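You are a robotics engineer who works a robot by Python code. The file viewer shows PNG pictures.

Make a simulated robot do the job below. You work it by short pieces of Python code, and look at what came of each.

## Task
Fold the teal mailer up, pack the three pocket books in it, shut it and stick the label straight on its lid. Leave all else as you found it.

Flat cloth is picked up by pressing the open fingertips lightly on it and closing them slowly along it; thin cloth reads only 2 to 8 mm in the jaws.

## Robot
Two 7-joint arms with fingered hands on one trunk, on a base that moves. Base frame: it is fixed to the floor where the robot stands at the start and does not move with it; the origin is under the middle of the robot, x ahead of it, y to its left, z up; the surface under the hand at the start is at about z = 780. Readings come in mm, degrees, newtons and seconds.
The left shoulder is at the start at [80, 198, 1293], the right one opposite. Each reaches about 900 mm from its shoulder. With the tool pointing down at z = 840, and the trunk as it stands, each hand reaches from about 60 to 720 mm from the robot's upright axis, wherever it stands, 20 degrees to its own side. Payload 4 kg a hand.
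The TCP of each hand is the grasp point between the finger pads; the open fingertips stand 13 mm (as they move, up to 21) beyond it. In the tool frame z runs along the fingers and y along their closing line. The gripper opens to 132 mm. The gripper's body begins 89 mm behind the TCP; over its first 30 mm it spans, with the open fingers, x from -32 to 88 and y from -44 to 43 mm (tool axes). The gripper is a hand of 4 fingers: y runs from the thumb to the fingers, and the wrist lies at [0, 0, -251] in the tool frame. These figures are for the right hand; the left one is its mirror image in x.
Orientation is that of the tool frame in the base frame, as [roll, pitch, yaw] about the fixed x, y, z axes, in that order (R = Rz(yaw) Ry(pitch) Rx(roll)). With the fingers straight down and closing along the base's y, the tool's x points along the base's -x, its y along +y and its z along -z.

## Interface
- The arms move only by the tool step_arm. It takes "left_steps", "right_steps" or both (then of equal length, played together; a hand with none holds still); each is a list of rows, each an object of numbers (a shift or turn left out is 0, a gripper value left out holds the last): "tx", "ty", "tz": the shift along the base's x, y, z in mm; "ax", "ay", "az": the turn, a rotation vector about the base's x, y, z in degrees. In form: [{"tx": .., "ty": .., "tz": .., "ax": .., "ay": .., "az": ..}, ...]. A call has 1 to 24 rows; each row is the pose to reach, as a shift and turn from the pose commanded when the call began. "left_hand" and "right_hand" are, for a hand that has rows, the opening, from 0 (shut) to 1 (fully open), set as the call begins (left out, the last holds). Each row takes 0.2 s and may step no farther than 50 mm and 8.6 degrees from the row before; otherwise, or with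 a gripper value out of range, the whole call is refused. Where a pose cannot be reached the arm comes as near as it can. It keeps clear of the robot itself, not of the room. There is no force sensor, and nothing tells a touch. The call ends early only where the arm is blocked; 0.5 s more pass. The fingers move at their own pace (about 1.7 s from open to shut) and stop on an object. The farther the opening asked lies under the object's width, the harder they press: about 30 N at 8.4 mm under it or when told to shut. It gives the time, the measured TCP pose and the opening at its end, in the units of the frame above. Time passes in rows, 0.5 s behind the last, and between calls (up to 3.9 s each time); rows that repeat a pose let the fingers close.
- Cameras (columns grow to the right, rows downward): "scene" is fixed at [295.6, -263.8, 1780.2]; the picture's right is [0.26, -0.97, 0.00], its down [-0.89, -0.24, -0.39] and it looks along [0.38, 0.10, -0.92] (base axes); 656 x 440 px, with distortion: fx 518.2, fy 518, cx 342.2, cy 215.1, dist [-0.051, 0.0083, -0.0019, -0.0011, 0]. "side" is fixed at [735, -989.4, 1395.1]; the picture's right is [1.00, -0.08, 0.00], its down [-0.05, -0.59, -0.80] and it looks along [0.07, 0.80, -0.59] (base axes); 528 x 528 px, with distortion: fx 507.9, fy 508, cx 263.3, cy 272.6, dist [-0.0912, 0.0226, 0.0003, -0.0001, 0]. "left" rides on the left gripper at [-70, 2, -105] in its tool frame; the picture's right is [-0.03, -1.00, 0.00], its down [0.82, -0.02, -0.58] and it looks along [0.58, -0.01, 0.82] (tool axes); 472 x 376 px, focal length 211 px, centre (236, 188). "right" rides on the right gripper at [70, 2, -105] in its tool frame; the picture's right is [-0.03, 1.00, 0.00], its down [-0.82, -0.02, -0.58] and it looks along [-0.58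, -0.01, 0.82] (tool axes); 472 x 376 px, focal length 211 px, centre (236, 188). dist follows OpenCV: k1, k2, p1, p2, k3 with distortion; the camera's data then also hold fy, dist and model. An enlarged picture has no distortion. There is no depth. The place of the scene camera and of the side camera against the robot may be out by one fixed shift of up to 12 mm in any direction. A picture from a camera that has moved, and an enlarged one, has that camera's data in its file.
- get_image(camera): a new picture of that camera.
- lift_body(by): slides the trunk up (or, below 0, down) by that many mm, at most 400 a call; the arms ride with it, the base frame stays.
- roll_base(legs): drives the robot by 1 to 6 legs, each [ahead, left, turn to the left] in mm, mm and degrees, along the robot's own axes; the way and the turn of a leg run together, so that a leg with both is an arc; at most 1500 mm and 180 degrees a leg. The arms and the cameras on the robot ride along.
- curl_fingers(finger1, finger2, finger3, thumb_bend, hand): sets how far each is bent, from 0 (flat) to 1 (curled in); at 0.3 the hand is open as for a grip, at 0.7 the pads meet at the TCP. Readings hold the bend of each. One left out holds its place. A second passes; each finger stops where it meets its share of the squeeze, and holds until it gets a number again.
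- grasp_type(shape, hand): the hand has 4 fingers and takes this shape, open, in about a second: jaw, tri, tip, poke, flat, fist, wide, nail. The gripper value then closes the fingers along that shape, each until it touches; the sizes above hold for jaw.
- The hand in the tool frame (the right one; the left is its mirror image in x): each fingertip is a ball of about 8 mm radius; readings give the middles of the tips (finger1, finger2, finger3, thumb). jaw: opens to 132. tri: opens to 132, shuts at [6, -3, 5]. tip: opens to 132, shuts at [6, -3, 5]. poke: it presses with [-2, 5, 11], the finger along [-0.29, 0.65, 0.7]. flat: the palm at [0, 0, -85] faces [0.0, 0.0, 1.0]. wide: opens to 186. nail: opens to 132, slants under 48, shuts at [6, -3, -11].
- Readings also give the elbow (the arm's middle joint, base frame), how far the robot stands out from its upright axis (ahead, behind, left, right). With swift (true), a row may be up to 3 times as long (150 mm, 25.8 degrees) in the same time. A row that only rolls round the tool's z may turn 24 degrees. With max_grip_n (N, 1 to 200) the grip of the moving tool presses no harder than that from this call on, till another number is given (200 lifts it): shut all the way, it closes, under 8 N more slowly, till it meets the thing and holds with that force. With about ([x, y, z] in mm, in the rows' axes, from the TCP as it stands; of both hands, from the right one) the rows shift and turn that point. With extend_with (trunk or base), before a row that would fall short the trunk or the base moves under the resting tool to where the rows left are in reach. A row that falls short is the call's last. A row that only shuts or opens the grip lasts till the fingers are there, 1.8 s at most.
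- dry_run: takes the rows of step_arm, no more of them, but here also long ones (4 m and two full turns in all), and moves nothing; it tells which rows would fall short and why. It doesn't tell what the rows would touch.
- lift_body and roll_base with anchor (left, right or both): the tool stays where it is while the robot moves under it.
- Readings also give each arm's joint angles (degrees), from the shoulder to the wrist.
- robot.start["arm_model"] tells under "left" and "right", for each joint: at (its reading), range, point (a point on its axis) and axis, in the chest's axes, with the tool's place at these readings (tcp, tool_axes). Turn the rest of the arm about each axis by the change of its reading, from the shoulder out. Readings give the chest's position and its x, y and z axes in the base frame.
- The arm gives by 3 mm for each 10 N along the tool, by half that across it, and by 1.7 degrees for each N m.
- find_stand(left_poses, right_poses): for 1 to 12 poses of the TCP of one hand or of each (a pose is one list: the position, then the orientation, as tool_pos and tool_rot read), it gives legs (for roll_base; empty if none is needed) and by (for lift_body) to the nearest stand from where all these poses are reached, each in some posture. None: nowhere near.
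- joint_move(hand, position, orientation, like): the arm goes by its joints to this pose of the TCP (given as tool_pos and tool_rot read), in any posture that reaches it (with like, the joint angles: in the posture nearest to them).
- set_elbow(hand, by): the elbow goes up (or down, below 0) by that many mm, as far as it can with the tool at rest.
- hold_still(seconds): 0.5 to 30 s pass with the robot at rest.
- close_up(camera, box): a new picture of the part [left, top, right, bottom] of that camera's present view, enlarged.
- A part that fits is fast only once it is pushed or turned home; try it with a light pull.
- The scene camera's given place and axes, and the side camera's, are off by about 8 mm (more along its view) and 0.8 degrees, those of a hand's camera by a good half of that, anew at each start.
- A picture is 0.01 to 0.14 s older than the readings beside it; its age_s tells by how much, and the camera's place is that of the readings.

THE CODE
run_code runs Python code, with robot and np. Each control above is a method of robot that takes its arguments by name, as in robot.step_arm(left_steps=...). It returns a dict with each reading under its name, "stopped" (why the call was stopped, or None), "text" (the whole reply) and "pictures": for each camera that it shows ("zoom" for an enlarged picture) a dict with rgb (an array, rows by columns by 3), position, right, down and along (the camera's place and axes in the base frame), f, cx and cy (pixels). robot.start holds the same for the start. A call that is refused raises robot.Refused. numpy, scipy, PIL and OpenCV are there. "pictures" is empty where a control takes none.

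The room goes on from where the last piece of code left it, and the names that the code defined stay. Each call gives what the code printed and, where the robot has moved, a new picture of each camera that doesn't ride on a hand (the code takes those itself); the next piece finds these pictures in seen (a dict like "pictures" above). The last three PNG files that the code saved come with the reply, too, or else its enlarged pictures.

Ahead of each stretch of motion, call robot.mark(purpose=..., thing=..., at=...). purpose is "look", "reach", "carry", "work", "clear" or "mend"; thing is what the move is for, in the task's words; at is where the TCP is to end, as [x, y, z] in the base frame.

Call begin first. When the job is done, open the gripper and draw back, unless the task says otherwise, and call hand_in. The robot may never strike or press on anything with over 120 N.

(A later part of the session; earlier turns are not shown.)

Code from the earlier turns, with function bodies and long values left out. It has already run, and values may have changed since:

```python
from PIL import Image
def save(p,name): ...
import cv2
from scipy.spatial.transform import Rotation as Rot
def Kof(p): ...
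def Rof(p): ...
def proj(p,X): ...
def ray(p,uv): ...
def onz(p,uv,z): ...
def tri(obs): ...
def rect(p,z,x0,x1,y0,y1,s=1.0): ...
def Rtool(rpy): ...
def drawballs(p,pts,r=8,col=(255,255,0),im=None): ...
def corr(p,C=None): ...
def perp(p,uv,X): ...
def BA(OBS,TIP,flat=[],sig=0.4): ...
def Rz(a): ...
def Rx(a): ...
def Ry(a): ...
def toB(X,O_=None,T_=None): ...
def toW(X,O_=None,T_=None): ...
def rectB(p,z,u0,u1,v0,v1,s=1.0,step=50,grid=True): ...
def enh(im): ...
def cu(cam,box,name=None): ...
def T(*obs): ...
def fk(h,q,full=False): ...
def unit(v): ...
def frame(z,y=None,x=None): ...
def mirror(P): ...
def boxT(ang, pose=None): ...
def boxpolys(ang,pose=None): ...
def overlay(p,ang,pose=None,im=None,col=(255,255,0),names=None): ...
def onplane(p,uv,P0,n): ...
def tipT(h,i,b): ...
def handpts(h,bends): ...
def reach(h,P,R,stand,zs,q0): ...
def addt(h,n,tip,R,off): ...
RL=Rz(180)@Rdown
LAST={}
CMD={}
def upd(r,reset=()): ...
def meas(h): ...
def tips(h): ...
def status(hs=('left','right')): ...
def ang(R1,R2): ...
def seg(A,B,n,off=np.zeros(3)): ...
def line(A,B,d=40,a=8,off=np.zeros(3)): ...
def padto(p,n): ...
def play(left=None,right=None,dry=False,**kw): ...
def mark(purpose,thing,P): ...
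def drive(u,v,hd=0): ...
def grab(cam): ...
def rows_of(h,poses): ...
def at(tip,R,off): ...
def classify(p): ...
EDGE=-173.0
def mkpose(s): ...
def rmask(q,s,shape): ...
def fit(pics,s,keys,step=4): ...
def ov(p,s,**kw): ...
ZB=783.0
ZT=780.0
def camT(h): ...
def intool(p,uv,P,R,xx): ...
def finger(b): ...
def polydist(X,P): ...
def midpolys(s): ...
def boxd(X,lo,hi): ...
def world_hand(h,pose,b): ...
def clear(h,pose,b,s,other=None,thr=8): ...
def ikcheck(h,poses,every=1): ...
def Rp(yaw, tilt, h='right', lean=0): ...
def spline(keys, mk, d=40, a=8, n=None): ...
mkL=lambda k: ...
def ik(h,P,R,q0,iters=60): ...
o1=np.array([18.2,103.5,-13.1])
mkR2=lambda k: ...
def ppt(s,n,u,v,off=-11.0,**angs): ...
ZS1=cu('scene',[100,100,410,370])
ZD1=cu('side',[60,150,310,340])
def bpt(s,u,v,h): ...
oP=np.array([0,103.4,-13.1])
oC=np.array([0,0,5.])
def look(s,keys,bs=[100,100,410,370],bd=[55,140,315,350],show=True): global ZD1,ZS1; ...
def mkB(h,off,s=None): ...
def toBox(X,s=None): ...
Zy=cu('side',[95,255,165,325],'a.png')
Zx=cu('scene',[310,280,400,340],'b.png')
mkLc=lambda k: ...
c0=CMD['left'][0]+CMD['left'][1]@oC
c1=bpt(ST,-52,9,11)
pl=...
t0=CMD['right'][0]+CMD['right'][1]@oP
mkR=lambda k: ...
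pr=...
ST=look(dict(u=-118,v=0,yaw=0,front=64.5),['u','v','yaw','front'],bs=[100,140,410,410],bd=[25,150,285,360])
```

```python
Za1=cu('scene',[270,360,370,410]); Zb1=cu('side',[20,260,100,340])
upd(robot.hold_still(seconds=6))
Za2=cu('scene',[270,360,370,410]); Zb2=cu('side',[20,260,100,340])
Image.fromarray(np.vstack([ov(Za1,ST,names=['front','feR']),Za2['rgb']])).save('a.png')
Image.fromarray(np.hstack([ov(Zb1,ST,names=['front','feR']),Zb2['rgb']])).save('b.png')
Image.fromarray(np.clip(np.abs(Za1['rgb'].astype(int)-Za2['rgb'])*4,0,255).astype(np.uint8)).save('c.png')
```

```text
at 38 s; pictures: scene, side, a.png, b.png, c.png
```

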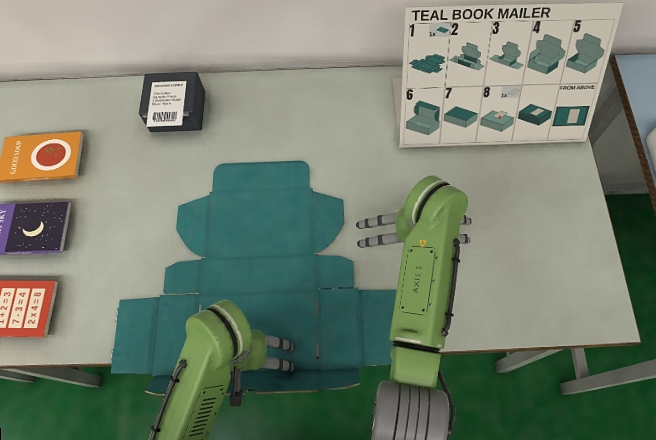

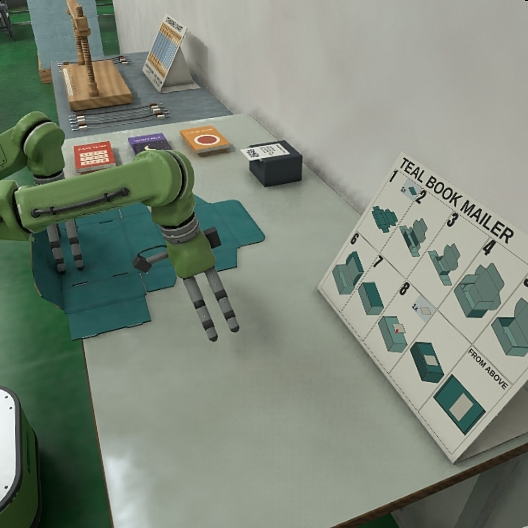

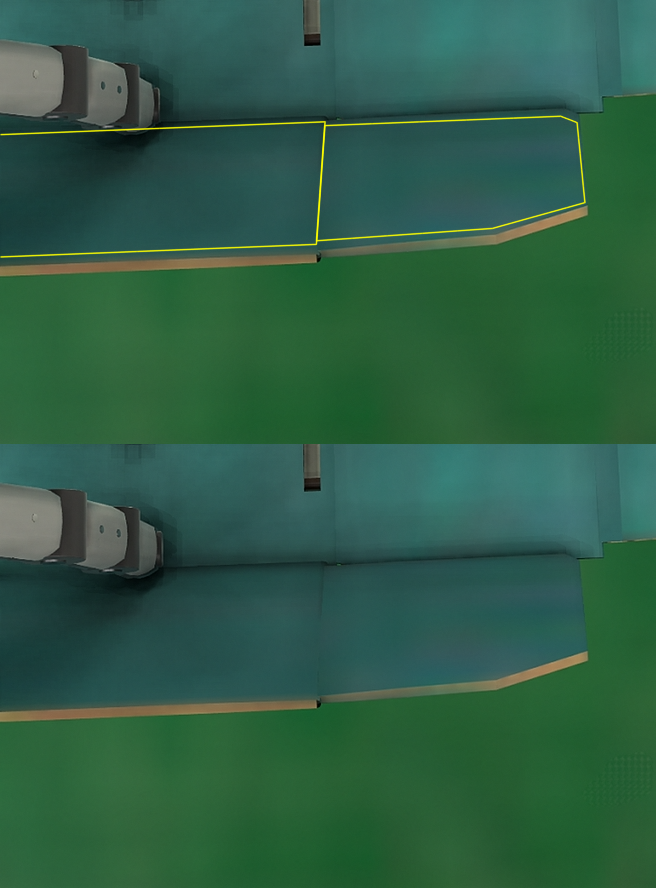

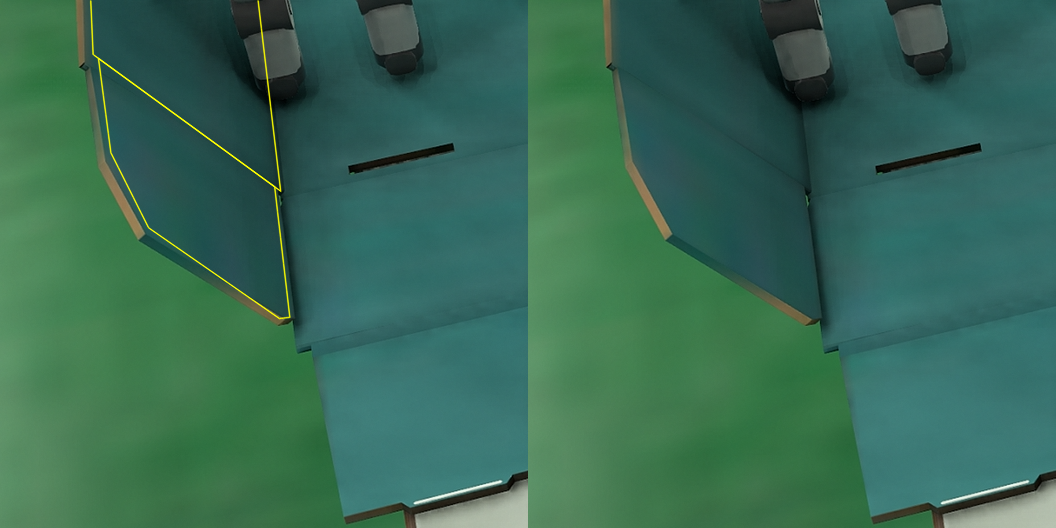

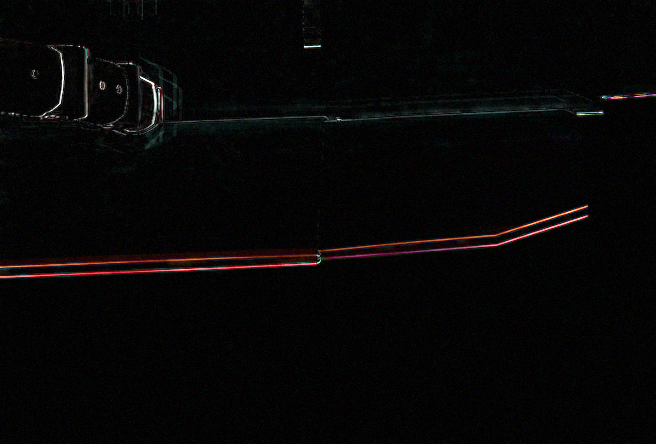

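```python
ST.update(front=56)
def rot_about(pose,R,c): return (R@(pose[0]-c)+c,R@pose[1])
piv=np.array([EDGE+1.2,0,ZT-0.5]); L_flat=CMD['left']
pl=[rot_about(L_flat,Ry(-a),piv) for a in(3,7.5,12.5,17,20.5,22)]
CMD['right']=meas('right'); t0=CMD['right'][0]+CMD['right'][1]@oP
pr=spline([list(t0)+[0,0,-12],[48,-212,815,0,0,-12],[47,-202,801,0,0,-12]],mkR,n=len(pl))
ikcheck('left',pl,3); print(clear('right',pr[-1],0,dict(ST,tilt=22),thr=20))
mark('work','back wall of the teal mailer',pr[-1][0])
play(left=pl,right=pr); status()
s=look(dict(ST,tilt=22),['u','tilt','back','lid'],bs=[100,140,410,410],bd=[25,130,285,360])
R2=grab('right'); Image.fromarray(cv2.resize(ov(R2,s),None,fx=2,fy=2)).save('c.png')
```

```text
0 [-27.  -9.  67.  50. 130. 133.  68.] 0.0 0.0 elbow [-455.  145.  985.]
  3 [-31. -17.  57.  74. 129. 123.  77.] 0.0 0.0 elbow [-501.  161.  944.]
  5 [-33. -15.  46.  86. 127. 120.  79.] 0.0 0.0 elbow [-514.  166.  922.]
[('table', 'tip0', 9.3)]
left P [-178.6    5.9  796.9] err [-0.6 -2.1  5.3] roterr [-0.   0.1  0.2] gap 131.8 bend [0.29, 0.3, 0.29, 0.3] 
  q [-33.4, -6.8, 31.0, 96.8, 122.1, 127.9, 73.4] 
  tips [[-193.1, -69.2, 785.5], [-159.7, -68.4, 799.6], [-159.7, 80.6, 798.9], [-193.3, 79.4, 785.9]]
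right P [  46.3 -304.7  788.2] err [-3.4  0.7  0. ] roterr [-0.  -0.1 -0. ] gap 186.7 bend [0.01, 0.0, 0.0, 0.01] 
  q [11.4, 39.2, 26.1, 30.2, 151.3, 100.5, 47.4] 
  tips [[25.5, -201.2, 797.0], [62.2, -200.7, 804.8], [60.9, -407.2, 804.8], [26.5, -403.7, 793.8]]
t 40.8 chest [-654.8    8.7 1209.7]
{'u': -119.96, 'v': -2.36, 'yaw': 0.09, 'front': 56, 'tilt': 9.68, 'back': 1.96, 'lid': -3.56}
at 41 s; pictures: scene, side, a.png, b.png, c.png
```

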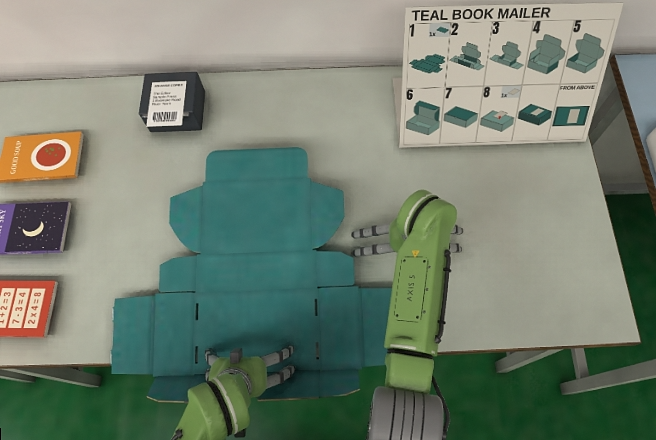

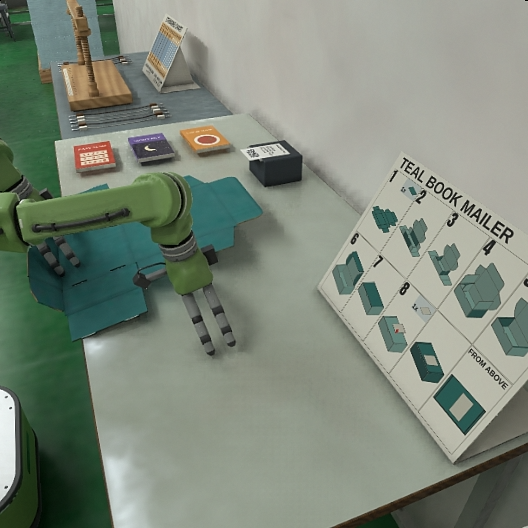

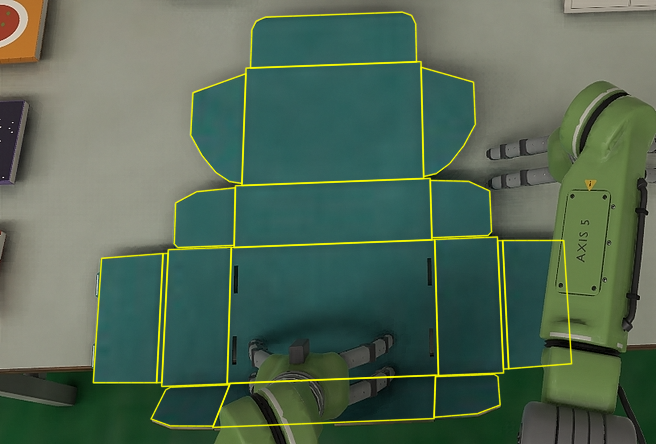

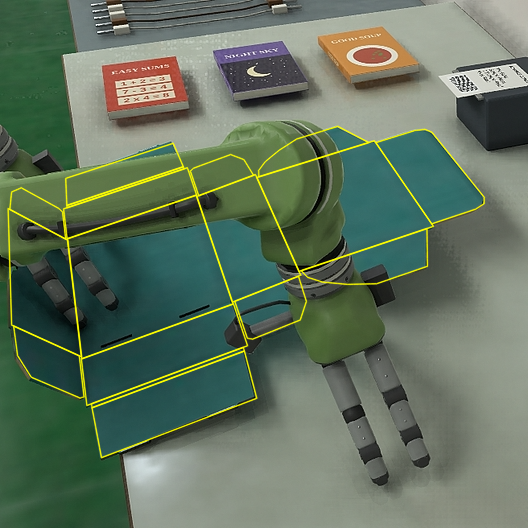

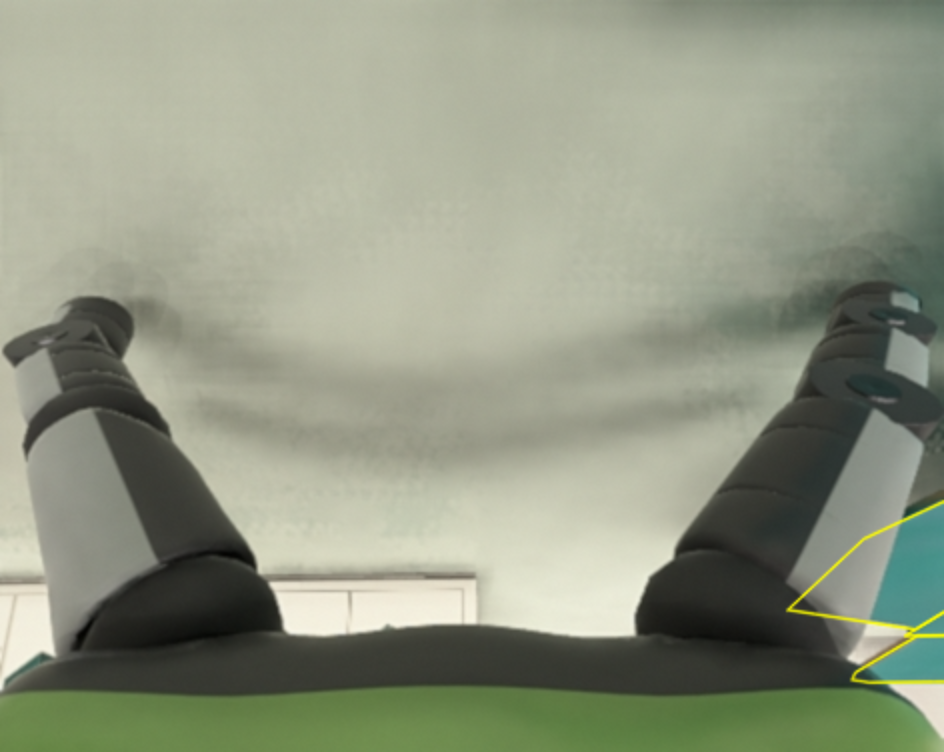

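```python
pl=[(CMD['left'][0]+np.array([0,0,-d]),CMD['left'][1]) for d in(2,4)]
mark('work','back wall of the teal mailer',pl[-1][0])
play(left=pl); status(('left',))
s=look(dict(ST,tilt=18),['u','tilt','back','lid'],bs=[100,120,410,410],bd=[25,110,285,360])
```

```text
left P [-178.6    6.6  794.7] err [-0.6 -1.4  7.1] roterr [-0.   0.   0.2] gap 131.9 bend [0.3, 0.3, 0.29, 0.3] 
  q [-33.4, -6.7, 30.4, 96.8, 122.8, 127.0, 74.1] 
  tips [[-193.6, -66.8, 783.3], [-159.7, -67.7, 797.4], [-159.7, 81.3, 796.7], [-192.6, 80.4, 782.7]]
t 41.6 chest [-654.9   10.1 1210.9]
{'u': -120.82, 'v': -2.36, 'yaw': 0.09, 'front': 56, 'tilt': 20.01, 'back': 1.95, 'lid': -4.18}
at 42 s; pictures: scene, side, a.png, b.png
```

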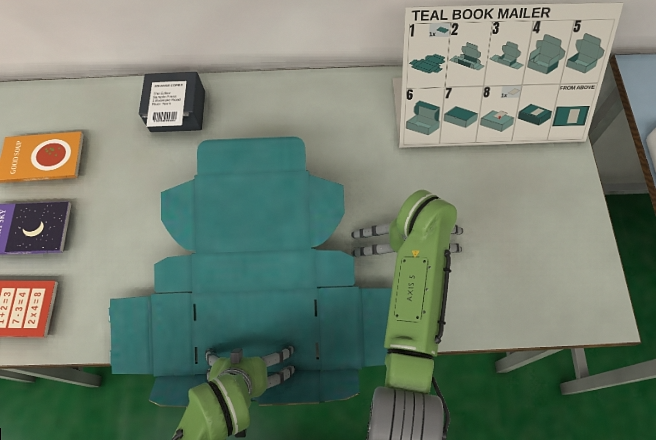

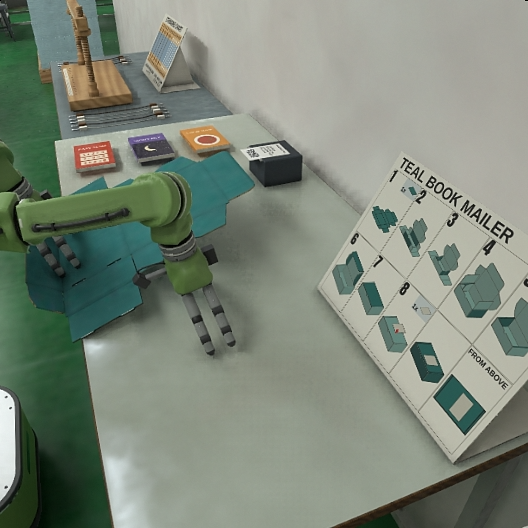

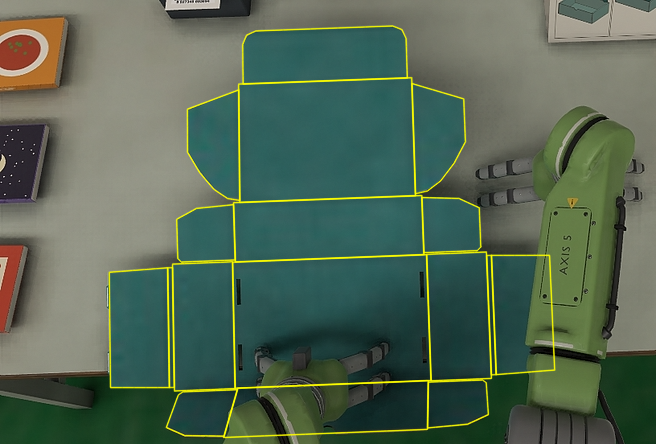

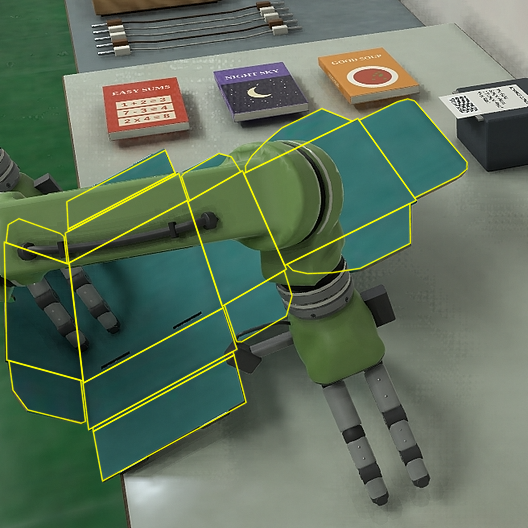

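```python
SS=dict(s)
for lean in(-12,-6):
  for yaw in(0,12):
    for u in(22,30):
      for v in(-130,-112):
        p=at([u,v,794],Rp(yaw,0,'right',lean),o1); q,ep,er=ik('right',p[0]-toB(LAST['chest position']),p[1],LAST['right_joint angles'])
        print(lean,yaw,u,v,q.round(0)[:4],round(ep,1),clear('right',p,0,SS,thr=4))
```

```text
-12 0 22 -130 [ 5. 45.  0. 58.] 0.0 [('beR', 'f0_0', -7.8)]
-12 0 22 -112 [ 3. 44.  1. 58.] 0.0 [('beR', 'f0_0', -11.1), ('wR', 'f1_0', -0.9)]
-12 0 30 -130 [ 5. 47. -0. 54.] 0.0 [('beR', 'f0_0', -0.8)]
-12 0 30 -112 [ 3. 47. -0. 55.] 0.0 [('beR', 'f0_0', -6.9), ('wR', 'f1_0', -2.3)]
-12 12 22 -130 [ 5. 52. -2. 48.] 0.0 [('beR', 'f0_0', 1.9)]
-12 12 22 -112 [ 3. 51. -1. 48.] 0.0 [('beR', 'f0_0', -2.5), ('wR', 'f1_0', -5.9)]
-12 12 30 -130 [ 5. 54. -2. 43.] 0.0 [('wR', 'f1_0', 3.4)]
-12 12 30 -112 [ 3. 54. -2. 44.] 0.0 [('wR', 'f1_0', -7.3)]
-6 0 22 -130 [ 4. 52. -1. 46.] 0.0 [('beR', 'f0_0', -3.2)]
-6 0 22 -112 [ 3. 51. -0. 46.] 0.0 [('beR', 'f0_0', -8.3), ('wR', 'f1_0', -0.1)]
-6 0 30 -130 [ 4. 55. -1. 41.] 0.0 [('beR', 'f0_0', 3.9)]
-6 0 30 -112 [ 3. 54. -1. 42.] 0.0 [('beR', 'f0_0', -1.1), ('wR', 'f1_0', -0.9)]
-6 12 22 -130 [ 4. 62. -4. 31.] 0.0 []
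-6 12 22 -112 [ 3. 61. -4. 32.] 0.0 [('beR', 'f0_0', 2.1), ('wR', 'f1_0', -5.6)]
-6 12 30 -130 [  4.  74. -12.  19.] 0.3 []
-6 12 30 -112 [  2.  71. -10.  22.] 0.0 [('wR', 'f1_0', -6.9)]
at 42 s; pictures: none, as the robot has not moved
```

```python
mkR1=lambda k: at(k[:3],Rp(k[3],k[4],'right',k[5]),o1)
CMD['right']=meas('right'); t0=CMD['right'][0]+CMD['right'][1]@o1
pr=spline([list(t0)+[0,0,-12],[30,-165,795.5,3,0,-10],[28,-130,795,5,0,-8],[26,-112,795,5,0,-8]],mkR1,d=22)
for p in pr: print(clear('right',p,0,SS,thr=4))
mark('reach','back wall of the teal mailer',pr[-1][0])
play(right=pr); status(('right',))
s=look(dict(SS),['u','v','yaw','tilt'],bs=[100,120,410,410],bd=[25,110,285,360])
```

```text
[]
[]
[]
[]
[('beR', 'f0_0', -2.1), ('wR', 'f1_0', -3.8)]
right P [  55.5 -215.8  785.2] err [ 0.7 -2.4  0.6] roterr [ 0.  -0.2  0.1] gap 186.7 bend [0.01, 0.01, 0.0, 0.01] 
  q [2.8, 46.1, 20.5, 25.6, 149.9, 101.1, 50.7] 
  tips [[26.1, -114.5, 795.4], [61.7, -111.5, 801.4], [80.2, -316.5, 800.8], [44.9, -316.1, 792.1]]
t 43.4 chest [-654.5   10.2 1210.8]
{'u': -120.48, 'v': -2.27, 'yaw': 0.25, 'front': 56, 'tilt': 21.48, 'back': 1.95, 'lid': -4.18}
at 43 s; pictures: scene, side, a.png, b.png
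```

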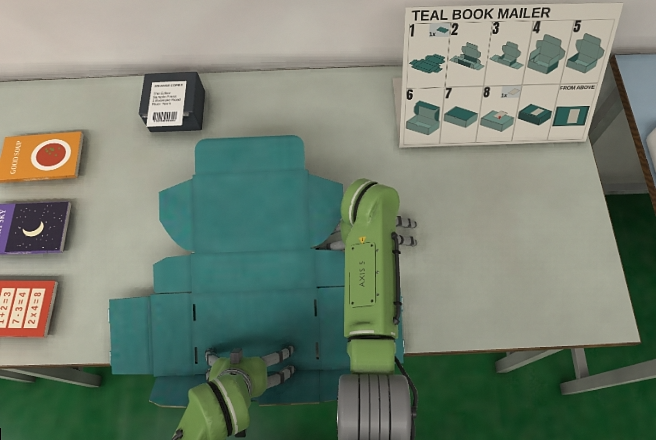

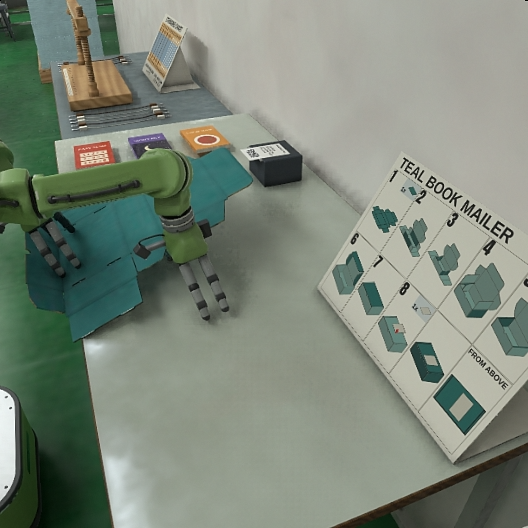

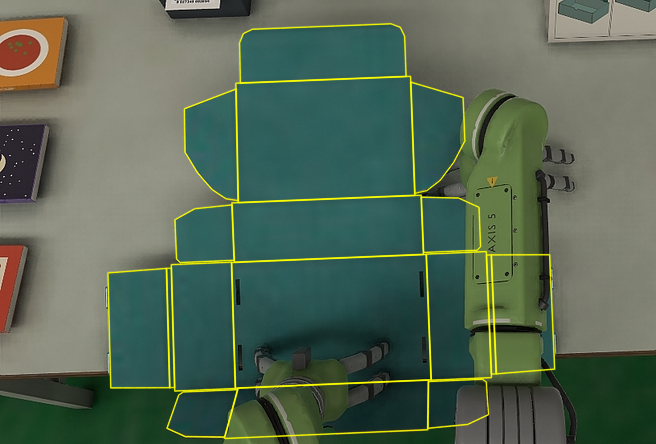

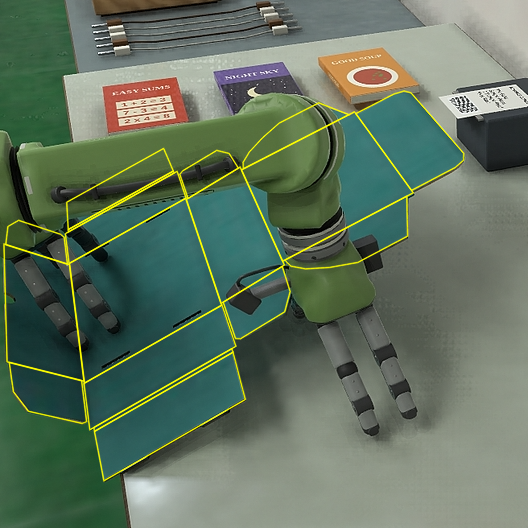

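```python
def sh(p,d): return (p[0]+np.array(d,float),p[1])
pl=[sh(rot_about(L_flat,Ry(-a),piv),[du,0,-dz]) for a,du,dz in[(17,0,3.5),(11,2,3),(5,8,2.5),(1,17,2.5),(0,26,2.5),(0,32,3),(0,32,6.5)]]
pr=seg(CMD['right'],mkR1([22,-106,799,6,0,-8]),7)
mark('work','back wall of the teal mailer',pr[-1][0])
play(left=pl,right=pr); status()
s=look(dict(ST,back=30,wR=10,beR=10),['u','v','yaw','back','lid','wR'],bs=[100,120,410,410],bd=[25,110,285,360])
```

```text
left P [-142.3    6.9  796.7] err [-1.3 -1.1 10.2] roterr [-0.4 -0.9  0.7] gap 131.8 bend [0.3, 0.28, 0.26, 0.3] 
  q [-24.7, 11.6, 34.6, 68.1, 118.7, 149.4, 54.1] 
  tips [[-159.7, -66.8, 791.3], [-123.6, -69.0, 792.9], [-124.7, 85.2, 793.0], [-160.8, 80.5, 790.5]]
right P [  51.  -208.5  788.2] err [-1.5 -1.7 -0.4] roterr [-0.5  0.3  0.2] gap 184.6 bend [0.03, 0.05, 0.0, 0.01] 
  q [2.0, 45.5, 21.5, 25.6, 148.7, 102.5, 49.9] 
  tips [[21.7, -110.0, 794.5], [56.6, -107.6, 800.0], [77.9, -308.6, 804.5], [42.5, -309.0, 796.2]]
t 45.3 chest [-654.7   10.3 1210.9]
{'u': -108.5, 'v': 3.35, 'yaw': 5.25, 'front': 56, 'back': 31.12, 'wR': -2.2, 'beR': 10, 'lid': -7.57}
at 45 s; pictures: scene, side, a.png, b.png
```

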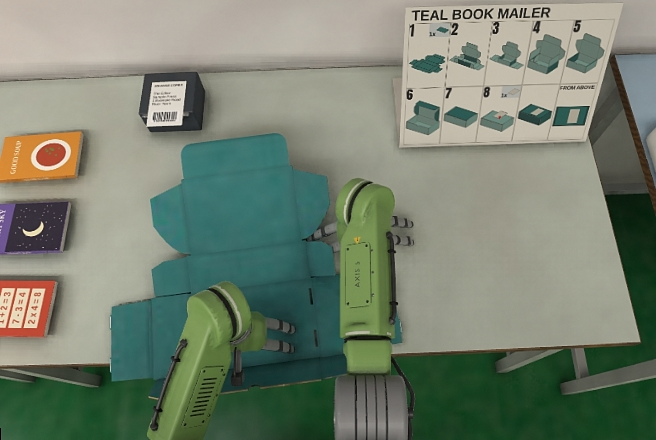

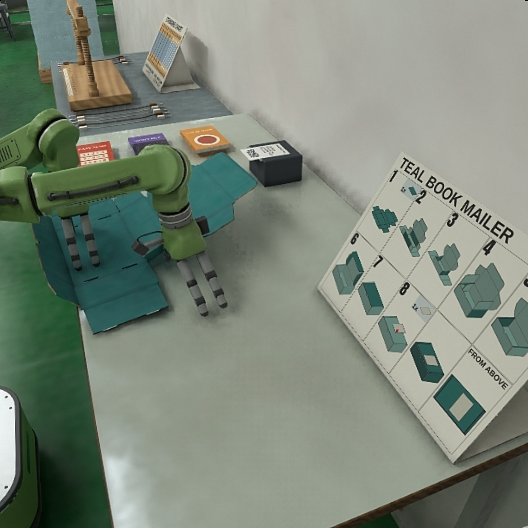

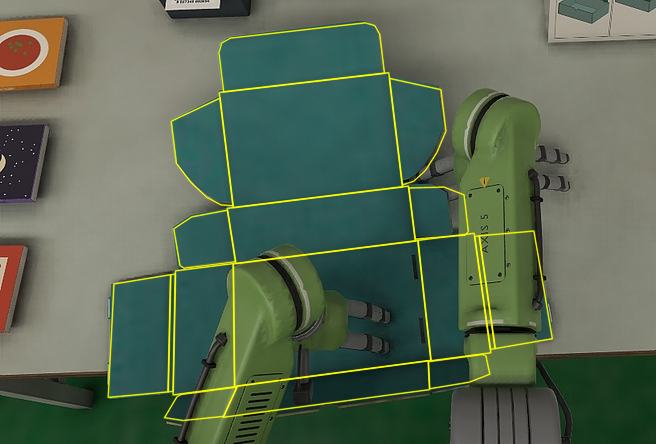

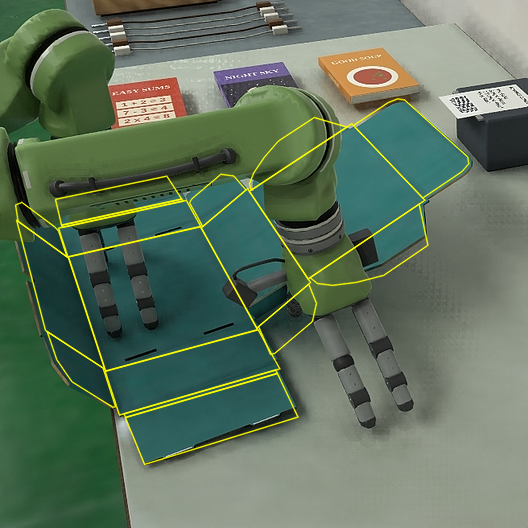

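```python
def mkpose(s):
    R=Rz(s.get('yaw',0)); t=np.array([s.get('u',0),s.get('v',0),ZB+s.get('dz',0)])
    if s.get('roll',0):
        Rr_=Rx(-s['roll']); c=np.array([0,122.*np.sign(s['roll']),-3]); t=t+R@(c-Rr_@c); R=R@Rr_
    if s.get('tilt',0):
        Rt=Ry(-s['tilt']); c=np.array([EDGE,0,ZT]); R=Rt@R; t=Rt@(t-c)+c
    return R,t
s=fit([ZS1,ZD1],dict(s,roll=1,tilt=1,beR=10,wR=10),['u','v','yaw','back','lid','wR','beR','roll','tilt']); print(s)
s=fit([ZS1,ZD1],s,['u','v','yaw','back','lid','wR','beR','roll','tilt']); print(s)
Zx=cu('scene',[270,170,400,300]); Zy=cu('side',[70,190,240,345]); L3=grab('left'); R2=grab('right')
Image.fromarray(ov(Zx,s)).save('a.png'); Image.fromarray(ov(Zy,s)).save('b.png')
Image.fromarray(cv2.resize(np.hstack([ov(L3,s),ov(R2,s)]),None,fx=1.6,fy=1.6)).save('c.png')
print(toBox(tips('right'),s),toBox(tips('left'),s),clear('right',meas('right'),0.03,s))
```

```text
{'u': -107.52, 'v': 3.38, 'yaw': 5.53, 'front': 56, 'back': 26.52, 'wR': 8.92, 'beR': 12.41, 'lid': -7.44, 'roll': 0.17, 'tilt': 2.33}
{'u': -107.66, 'v': 3.16, 'yaw': 5.62, 'front': 56, 'back': 26.04, 'wR': 9.98, 'beR': 13.59, 'lid': -6.78, 'roll': 0.06, 'tilt': 2.31}
[[ 118.05 -125.31    3.42]
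 [ 153.24 -126.43    7.5 ]
 [ 154.91 -328.51   10.92]
 [ 119.37 -325.41    4.  ]] [[-58.21 -64.58   7.58]
 [-22.46 -70.28   7.71]
 [ -8.47  83.29   8.05]
 [-44.94  82.12   6.96]] [('back', 'f0_2', 3.0), ('beR', 'f0_1', -10.4), ('wR', 'f1_1', 0.1)]
at 45 s; pictures: a.png, b.png, c.png
```

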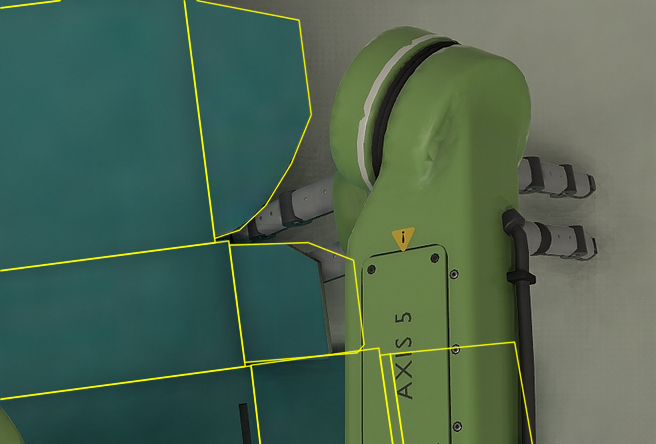

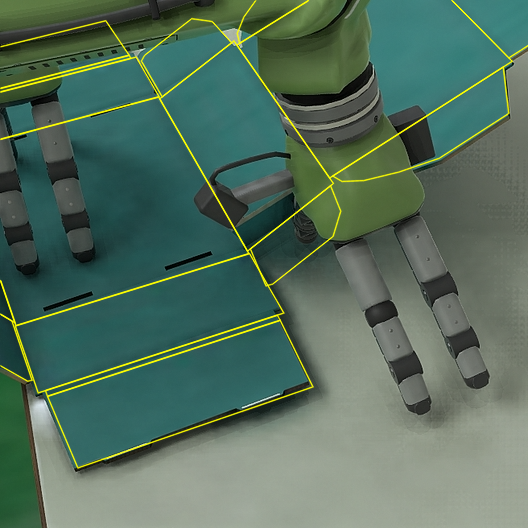

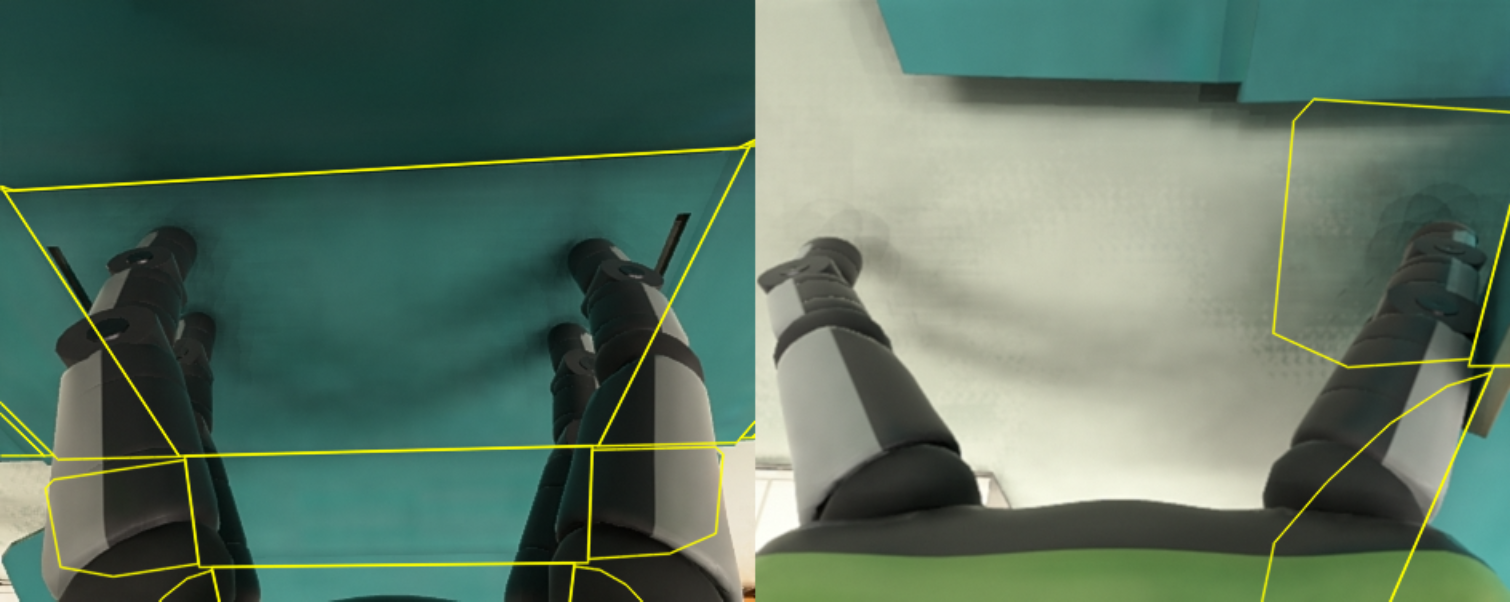

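```python
ST=dict(s); ST.update(beR=40)
S1=dict(ST,tilt=1,roll=0)
CMD['right']=meas('right'); t0=CMD['right'][0]+CMD['right'][1]@o1
keys=[list(t0)+[6,0,-8]]
for th,r,v,y,tl,ln in[(33,55,-112,8,1,-9),(45,59,-105,12,5,-8),(60,60,-103,17,8,-4),(75,60,-103,22,9,0),(90,60,-103,22,9,0),(96,60,-103,22,9,0)]:
    keys.append(list(ppt(S1,'back',78+r,v,off=-12,back=th))+[y,tl,ln])
pr=spline(keys,mkR1,d=13,a=5)
pl=[sh(CMD['left'],[0,0,-2.5])]
ikcheck('right',pr,2)
for k in keys[1:]: print(np.round(k,0),clear('right',mkR1(k),0,None,(pl[0],0.3),thr=10))
print(clear('right',pr[-1],0,dict(S1,back=96,beR=20,lid=0),thr=12),clear('left',pl[0],0.3,dict(S1,back=96,beR=20,lid=0),thr=25))
mark('work','back wall of the teal mailer',pr[-1][0])
play(left=pl,right=pr); status()
s=look(dict(S1,back=92,lid=0,beR=20,wR=5),['u','v','yaw','back','lid','tilt'],bs=[100,120,410,410],bd=[25,60,285,360])
```

```text
0 [  2.  54.  -1.  44. 148. 106.  48.] 0.0 0.0 elbow [-284. -197. 1040.]
  2 [  2.  62.  -4.  34. 154. 103.  44.] 0.0 0.0 elbow [-266. -200. 1074.]
  4 [  2.  76. -12.  19. 159.  98.  38.] 6.4 1.7 elbow [-246. -202. 1130.]
  5 [  2.  77. -12.  19. 157. 101.  34.] 10.8 2.9 elbow [-246. -200. 1133.]
  6 [  2.  77. -12.  19. 156. 104.  33.] 5.7 1.5 elbow [-245. -200. 1134.]
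  7 [  2.  75. -10.  21. 154. 108.  31.] 0.0 0.0 elbow [-247. -201. 1127.]
[ 33. -96. 806.   8.   1.  -9.] []
[ 30. -89. 820.  12.   5.  -8.] []
[ 19. -88. 832.  17.   8.  -4.] []
[  6. -89. 841.  22.   9.   0.] []
[ -9. -91. 846.  22.   9.   0.] []
[-15. -91. 847.  22.   9.   0.] []
[('back', 'tip0', 1.2), ('lid', 'f0_2', 5.6), ('beR', 'f0_2', 5.6), ('wR', 'f0_2', 6.5)] [('table', 'tip0', -9.0), ('base', 'tip0', -6.8), ('front', 'f0_2', 11.9), ('tuck', 'wrist', 24.4)]
left P [-139.8    7.8  803.1] err [ 1.2 -0.2 19.1] roterr [-1.  -2.2  1.9] gap 131.7 bend [0.3, 0.3, 0.28, 0.3] 
  q [-24.5, 9.5, 39.6, 66.2, 119.4, 148.4, 55.9] 
  tips [[-155.4, -68.2, 798.1], [-120.0, -65.0, 799.7], [-123.4, 84.6, 798.0], [-160.7, 81.2, 796.4]]
right P [  71.3 -180.8  801.9] err [ 32.4  -3.6 -15.7] roterr [-0.2 -6.8 -9. ] gap 183.4 bend [0.03, 0.06, 0.0, 0.01] 
  q [2.4, 72.6, -5.2, 15.7, 159.9, 94.3, 44.4] 
  tips [[28.6, -90.9, 820.2], [64.8, -83.5, 823.6], [111.8, -277.5, 804.8], [76.5, -281.7, 797.7]]
t 46.9 chest [-655.6    8.9 1205.2]
{'u': -103.0, 'v': 9.63, 'yaw': 10.55, 'front': 56, 'back': 25.83, 'wR': 5, 'beR': 20, 'lid': -3.86, 'roll': 0, 'tilt': 7.42}
at 47 s; pictures: scene, side, a.png, b.png
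```

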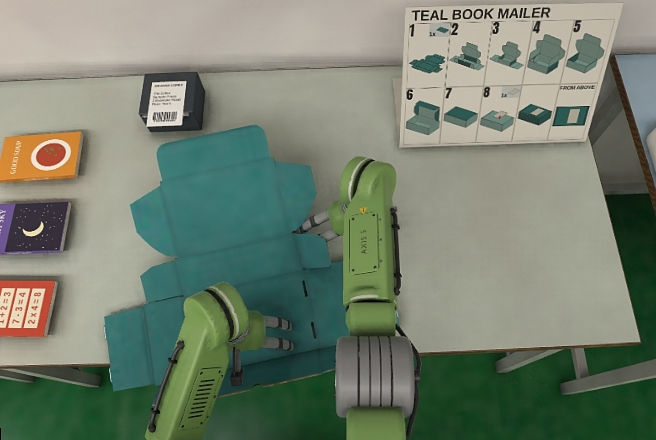

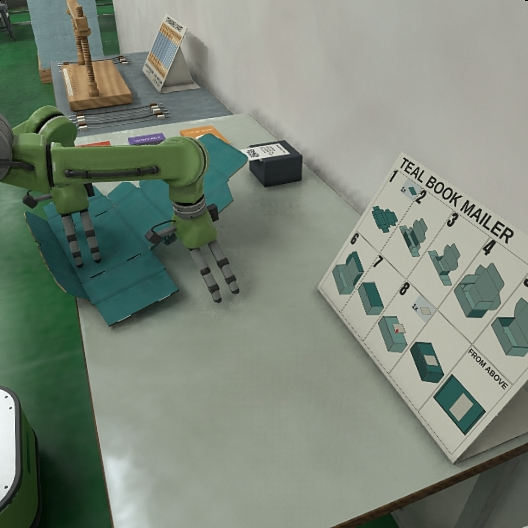

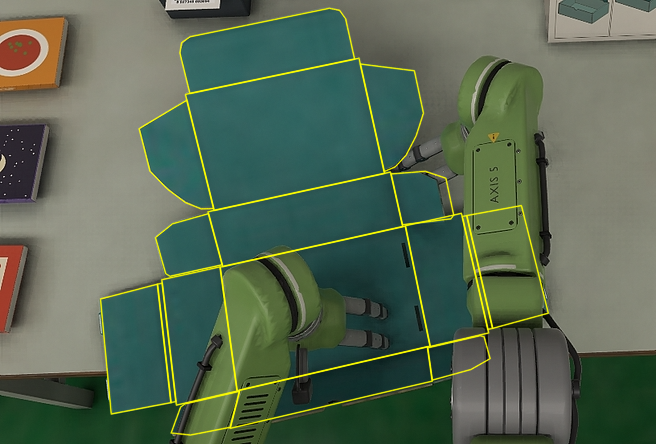

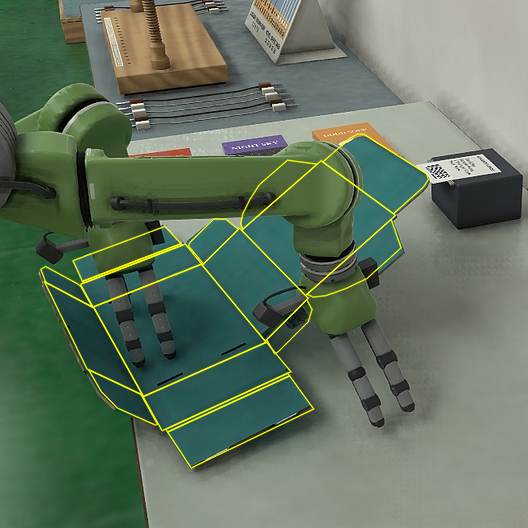

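```python
r=robot.dry_run(right_steps=[dict(tx=0)],left_steps=[dict(tx=0)]); print(r['text'])
print('meas tips',toW(tips('right')).round(0).tolist())
for i in(2,3,4,5): print(i,toW(pr[i][0]+pr[i][1]@o1).round(0),ang(pr[i][1],meas('right')[1]).round(1))
print('left cmd tips',toW(CMD['left'][0]+np.array(LAST['left_fingertips'])@CMD['left'][1].T).round(0).tolist())
s=fit([ZS1,ZD1],dict(s,roll=1,beR=40,wR=15),['u','v','yaw','back','lid','wR','roll','tilt']); print(s)
print(toBox(tips('right'),s),toBox(tips('left'),s),clear('right',meas('right'),0.03,s))
```

```text
every row is in reach
left fingertips at the last pose, as now bent (base frame): [[417.0, -120.0, 781.0], [451.0, -108.0, 780.0], [406.0, 35.0, 783.0], [372.0, 21.0, 782.0]]
right fingertips at the last pose, as now bent (base frame): [[601.0, -87.0, 826.0], [632.0, -69.0, 830.0], [738.0, -239.0, 807.0], [705.0, -253.0, 801.0]]
meas tips [[604.0, -87.0, 820.0], [636.0, -69.0, 824.0], [738.0, -240.0, 805.0], [706.0, -255.0, 798.0]]
2 [604. -84. 819.] 3.5
3 [598. -85. 828.] 1.4
4 [591. -87. 835.] 6.2
5 [584. -90. 840.] 10.9
left cmd tips [[417.0, -120.0, 778.0], [450.0, -107.0, 779.0], [408.0, 36.0, 780.0], [372.0, 23.0, 779.0]]
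{'u': -102.56, 'v': 9.4, 'yaw': 10.7, 'front': 56, 'back': 24.05, 'wR': 14.07, 'beR': 40, 'lid': -2.52, 'roll': -0.19, 'tilt': 7.62}
[[ 113.76 -123.53   10.12]
 [ 150.85 -123.05    8.7 ]
 [ 158.17 -321.91  -15.48]
 [ 121.99 -319.37  -17.89]] [[-64.15 -66.78  12.44]
 [-28.79 -70.25   9.37]
 [ -4.58  77.48   7.59]
 [-41.72  81.02  10.94]] [('back', 'tip0', -5.2), ('beR', 'f0_0', -9.1), ('wR', 'f1_1', -1.5)]
at 47 s; pictures: scene, side
```

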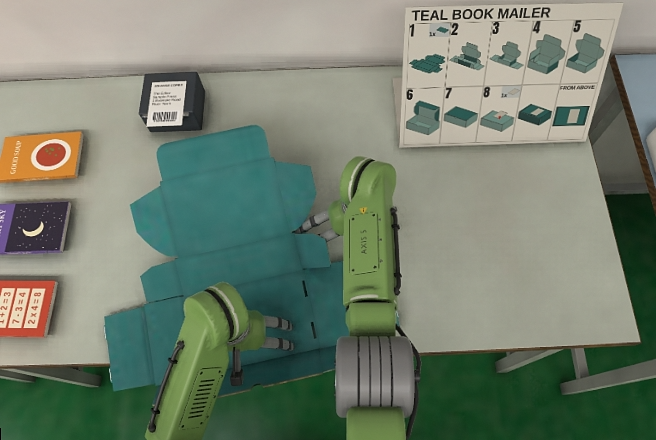

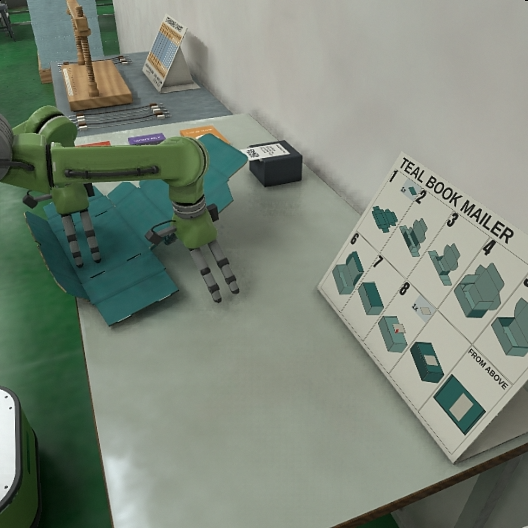

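```python
import re,ast
def sync(h):
    acc=[]
    for d in(0,0.25,0.5,0.75):
        r=robot.dry_run(**{h+'_steps':[dict(tx=d,ty=d,tz=d)]})
        m=re.search(h+r' fingertips at the last pose.*?: (\[\[.*?\]\])',r['text']); acc.append(np.array(ast.literal_eval(m.group(1)))-d)
    W=toB(np.mean(acc,0)); Tl=np.array(LAST[h+'_fingertips'])
    R=Rot.align_vectors(W-W.mean(0),Tl-Tl.mean(0))[0].as_matrix(); return (W.mean(0)-R@Tl.mean(0),R)
def play(left=None,right=None,dry=False,force=False,**kw):
    ps={h:p for h,p in(('left',left),('right',right)) if p}
    n=max(len(p) for p in ps.values()); ps={h:padto(list(p),n) for h,p in ps.items()}
    idx=np.unique(np.linspace(0,n-1,min(n,24)).round().astype(int))
    r=robot.dry_run(**{h+'_steps':rows_of(h,[p[i] for i in idx]) for h,p in ps.items()})
    if 'every row is in reach' not in r['text']:
        print(r['text'])
        if not force and not dry: raise RuntimeError('not in reach, nothing moved')
    elif dry: print('in reach')
    if dry: return
    k=int(np.ceil(n/24)); cuts=np.linspace(0,n,k+1).round().astype(int)
    for a,b in zip(cuts[:-1],cuts[1:]):
        r=robot.step_arm(**{h+'_steps':rows_of(h,p[a:b]) for h,p in ps.items()},**kw)
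        for h,p in ps.items(): CMD[h]=p[b-1]
        upd(r); head=r['text'].split('time_s')[0].strip()
        if head: print('REPLY:',head)
        if r.get('stopped') or 'short' in r['text']:
            for h in ps: CMD[h]=sync(h)
            raise RuntimeError('call ended early')
c=sync('right'); print(c[0],c[0]+c[1]@o1,ang(c[1],meas('right')[1])); cl=sync('left'); print(cl[0],CMD['left'][0],ang(cl[1],CMD['left'][1]))
CMD['right']=c
S1=dict(u=-102.6,v=9.4,yaw=10.7,front=56,back=40,beR=45,wR=8,lid=-3)
keys=[list(c[0]+c[1]@o1)+[13,5,-7],[36,-80,817,12,3,-14],list(ppt(S1,'back',78+65,-104,off=-12,back=38))+[12,2,-19]]
pr=spline(keys,mkR1,d=12,a=5)
ikcheck('right',pr,1); print(clear('right',pr[-1],[0,1,0,0],dict(S1,back=38),thr=12)); play(right=pr,dry=True)
```

```text
[  69.68 -179.43  806.34] [ 25.13 -86.56 830.95] 1.2443564170759354
[-141.63    7.13  786.52] [-141.    8.  784.] 0.5802270041350337
  0 [  2.  57.  -2.  42. 152. 107.  43.] 0.0 0.0 elbow [-277. -197. 1049.]
  1 [  1.  54.  -2.  47. 153. 104.  45.] 0.0 0.0 elbow [-286. -195. 1032.]
  2 [  1.  53.  -2.  50. 154. 101.  47.] 0.0 0.0 elbow [-291. -192. 1025.]
  3 [ -0.  52.  -2.  50. 156.  98.  48.] 0.0 0.0 elbow [-292. -189. 1023.]
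[('back', 'f0_2', -10.5), ('lid', 'f0_2', -4.1), ('beR', 'f0_1', -7.0), ('wR', 'f0_1', -2.2)]
in reach
at 47 s; pictures: scene, side
```

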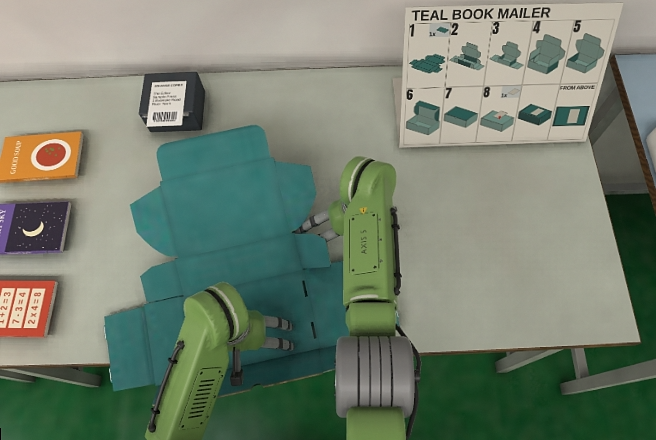

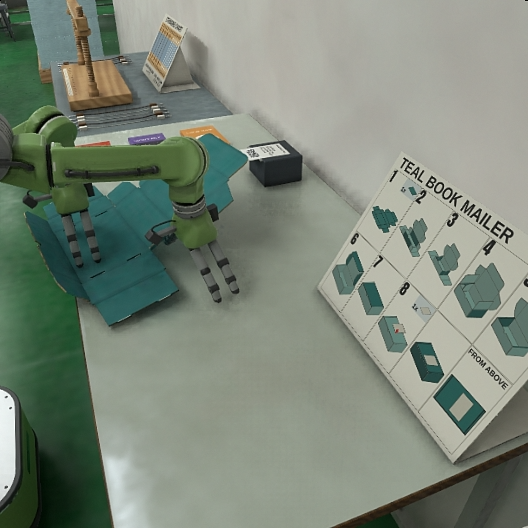

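```python
mark('mend','back wall of the teal mailer',pr[-1][0])
upd(robot.curl_fingers(finger2=1.0,hand='right')); print(LAST['right_fingertips'],LAST['right_bend'])
keys=[list(c[0]+c[1]@o1)+[13,5,-7],[29,-89,817,12,4,-10],[40,-86,812,12,3,-15]]
for th,r,v,y,tl,ln in[(36,64,-120,12,3,-19),(46,63,-119,14,5,-16),(58,62,-117,16,7,-12)]:
    keys.append(list(ppt(S1,'back',78+r,v,off=-12,back=th))+[y,tl,ln])
print(np.round(keys))
pr=spline(keys,mkR1,d=11,a=5); ikcheck('right',pr,2)
mark('work','back wall of the teal mailer',pr[-1][0])
play(right=pr); status()
s=look(dict(S1,back=52,lid=0,beR=35,wR=5,tilt=1),['u','v','yaw','back','lid','tilt'],bs=[100,100,410,410],bd=[25,60,285,360])
print(toBox(tips('right'),s))
```

```text
[[18.0, 87.4, -0.6], [-17.7, 73.6, 6.4], [-17.8, -102.5, -13.2], [18.2, -99.0, -9.6]] [0.17, 0.29, 0.0, 0.01]
[[ 25. -87. 831.  13.   5.  -7.]
 [ 29. -89. 817.  12.   4. -10.]
 [ 40. -86. 812.  12.   3. -15.]
 [ 54. -83. 811.  12.   3. -19.]
 [ 48. -83. 820.  14.   5. -16.]
 [ 38. -83. 829.  16.   7. -12.]]
  0 [  2.  59.  -3.  40. 152. 108.  42.] 0.0 0.0 elbow [-271. -200. 1055.]
  2 [  2.  54.  -2.  48. 155. 103.  45.] 0.0 0.0 elbow [-286. -198. 1027.]
  4 [  2.  55.  -3.  46. 158.  98.  45.] 0.0 0.0 elbow [-282. -200. 1034.]
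  6 [  3.  64.  -5.  34. 159. 101.  41.] 0.0 0.0 elbow [-262. -204. 1073.]
left P [-139.4    7.1  795.8] err [ 1.6 -0.9 11.8] roterr [ 0.1 -1.   0.5] gap 130.5 bend [0.3, 0.31, 0.32, 0.31] 
  q [-24.9, 10.9, 37.3, 65.4, 119.2, 147.9, 55.1] 
  tips [[-156.9, -68.3, 789.8], [-120.5, -65.2, 790.2], [-122.2, 78.7, 790.4], [-157.8, 80.9, 791.0]]
right P [  85.4 -174.7  807.4] err [-0.4  0.4 -0.2] roterr [-0.2 -0.2  0. ] gap 183.2 bend [0.04, 0.33, 0.0, 0.01] 
  q [2.6, 59.3, 9.0, 20.5, 161.7, 95.1, 42.2] 
  tips [[40.5, -86.4, 823.6], [85.3, -103.0, 811.4], [128.1, -270.4, 811.9], [93.7, -275.3, 801.3]]
t 50.5 chest [-654.     8.2 1208.2]
{'u': -101.78, 'v': 7.64, 'yaw': 9.56, 'front': 56, 'back': -5.98, 'beR': 35, 'wR': 5, 'lid': 66.44, 'tilt': 0.65}
[[ 125.11 -116.44   38.15]
 [ 166.44 -140.26   25.46]
 [ 180.82 -312.39   25.49]
 [ 145.96 -311.5    15.25]]
at 51 s; pictures: scene, side, a.png, b.png
```

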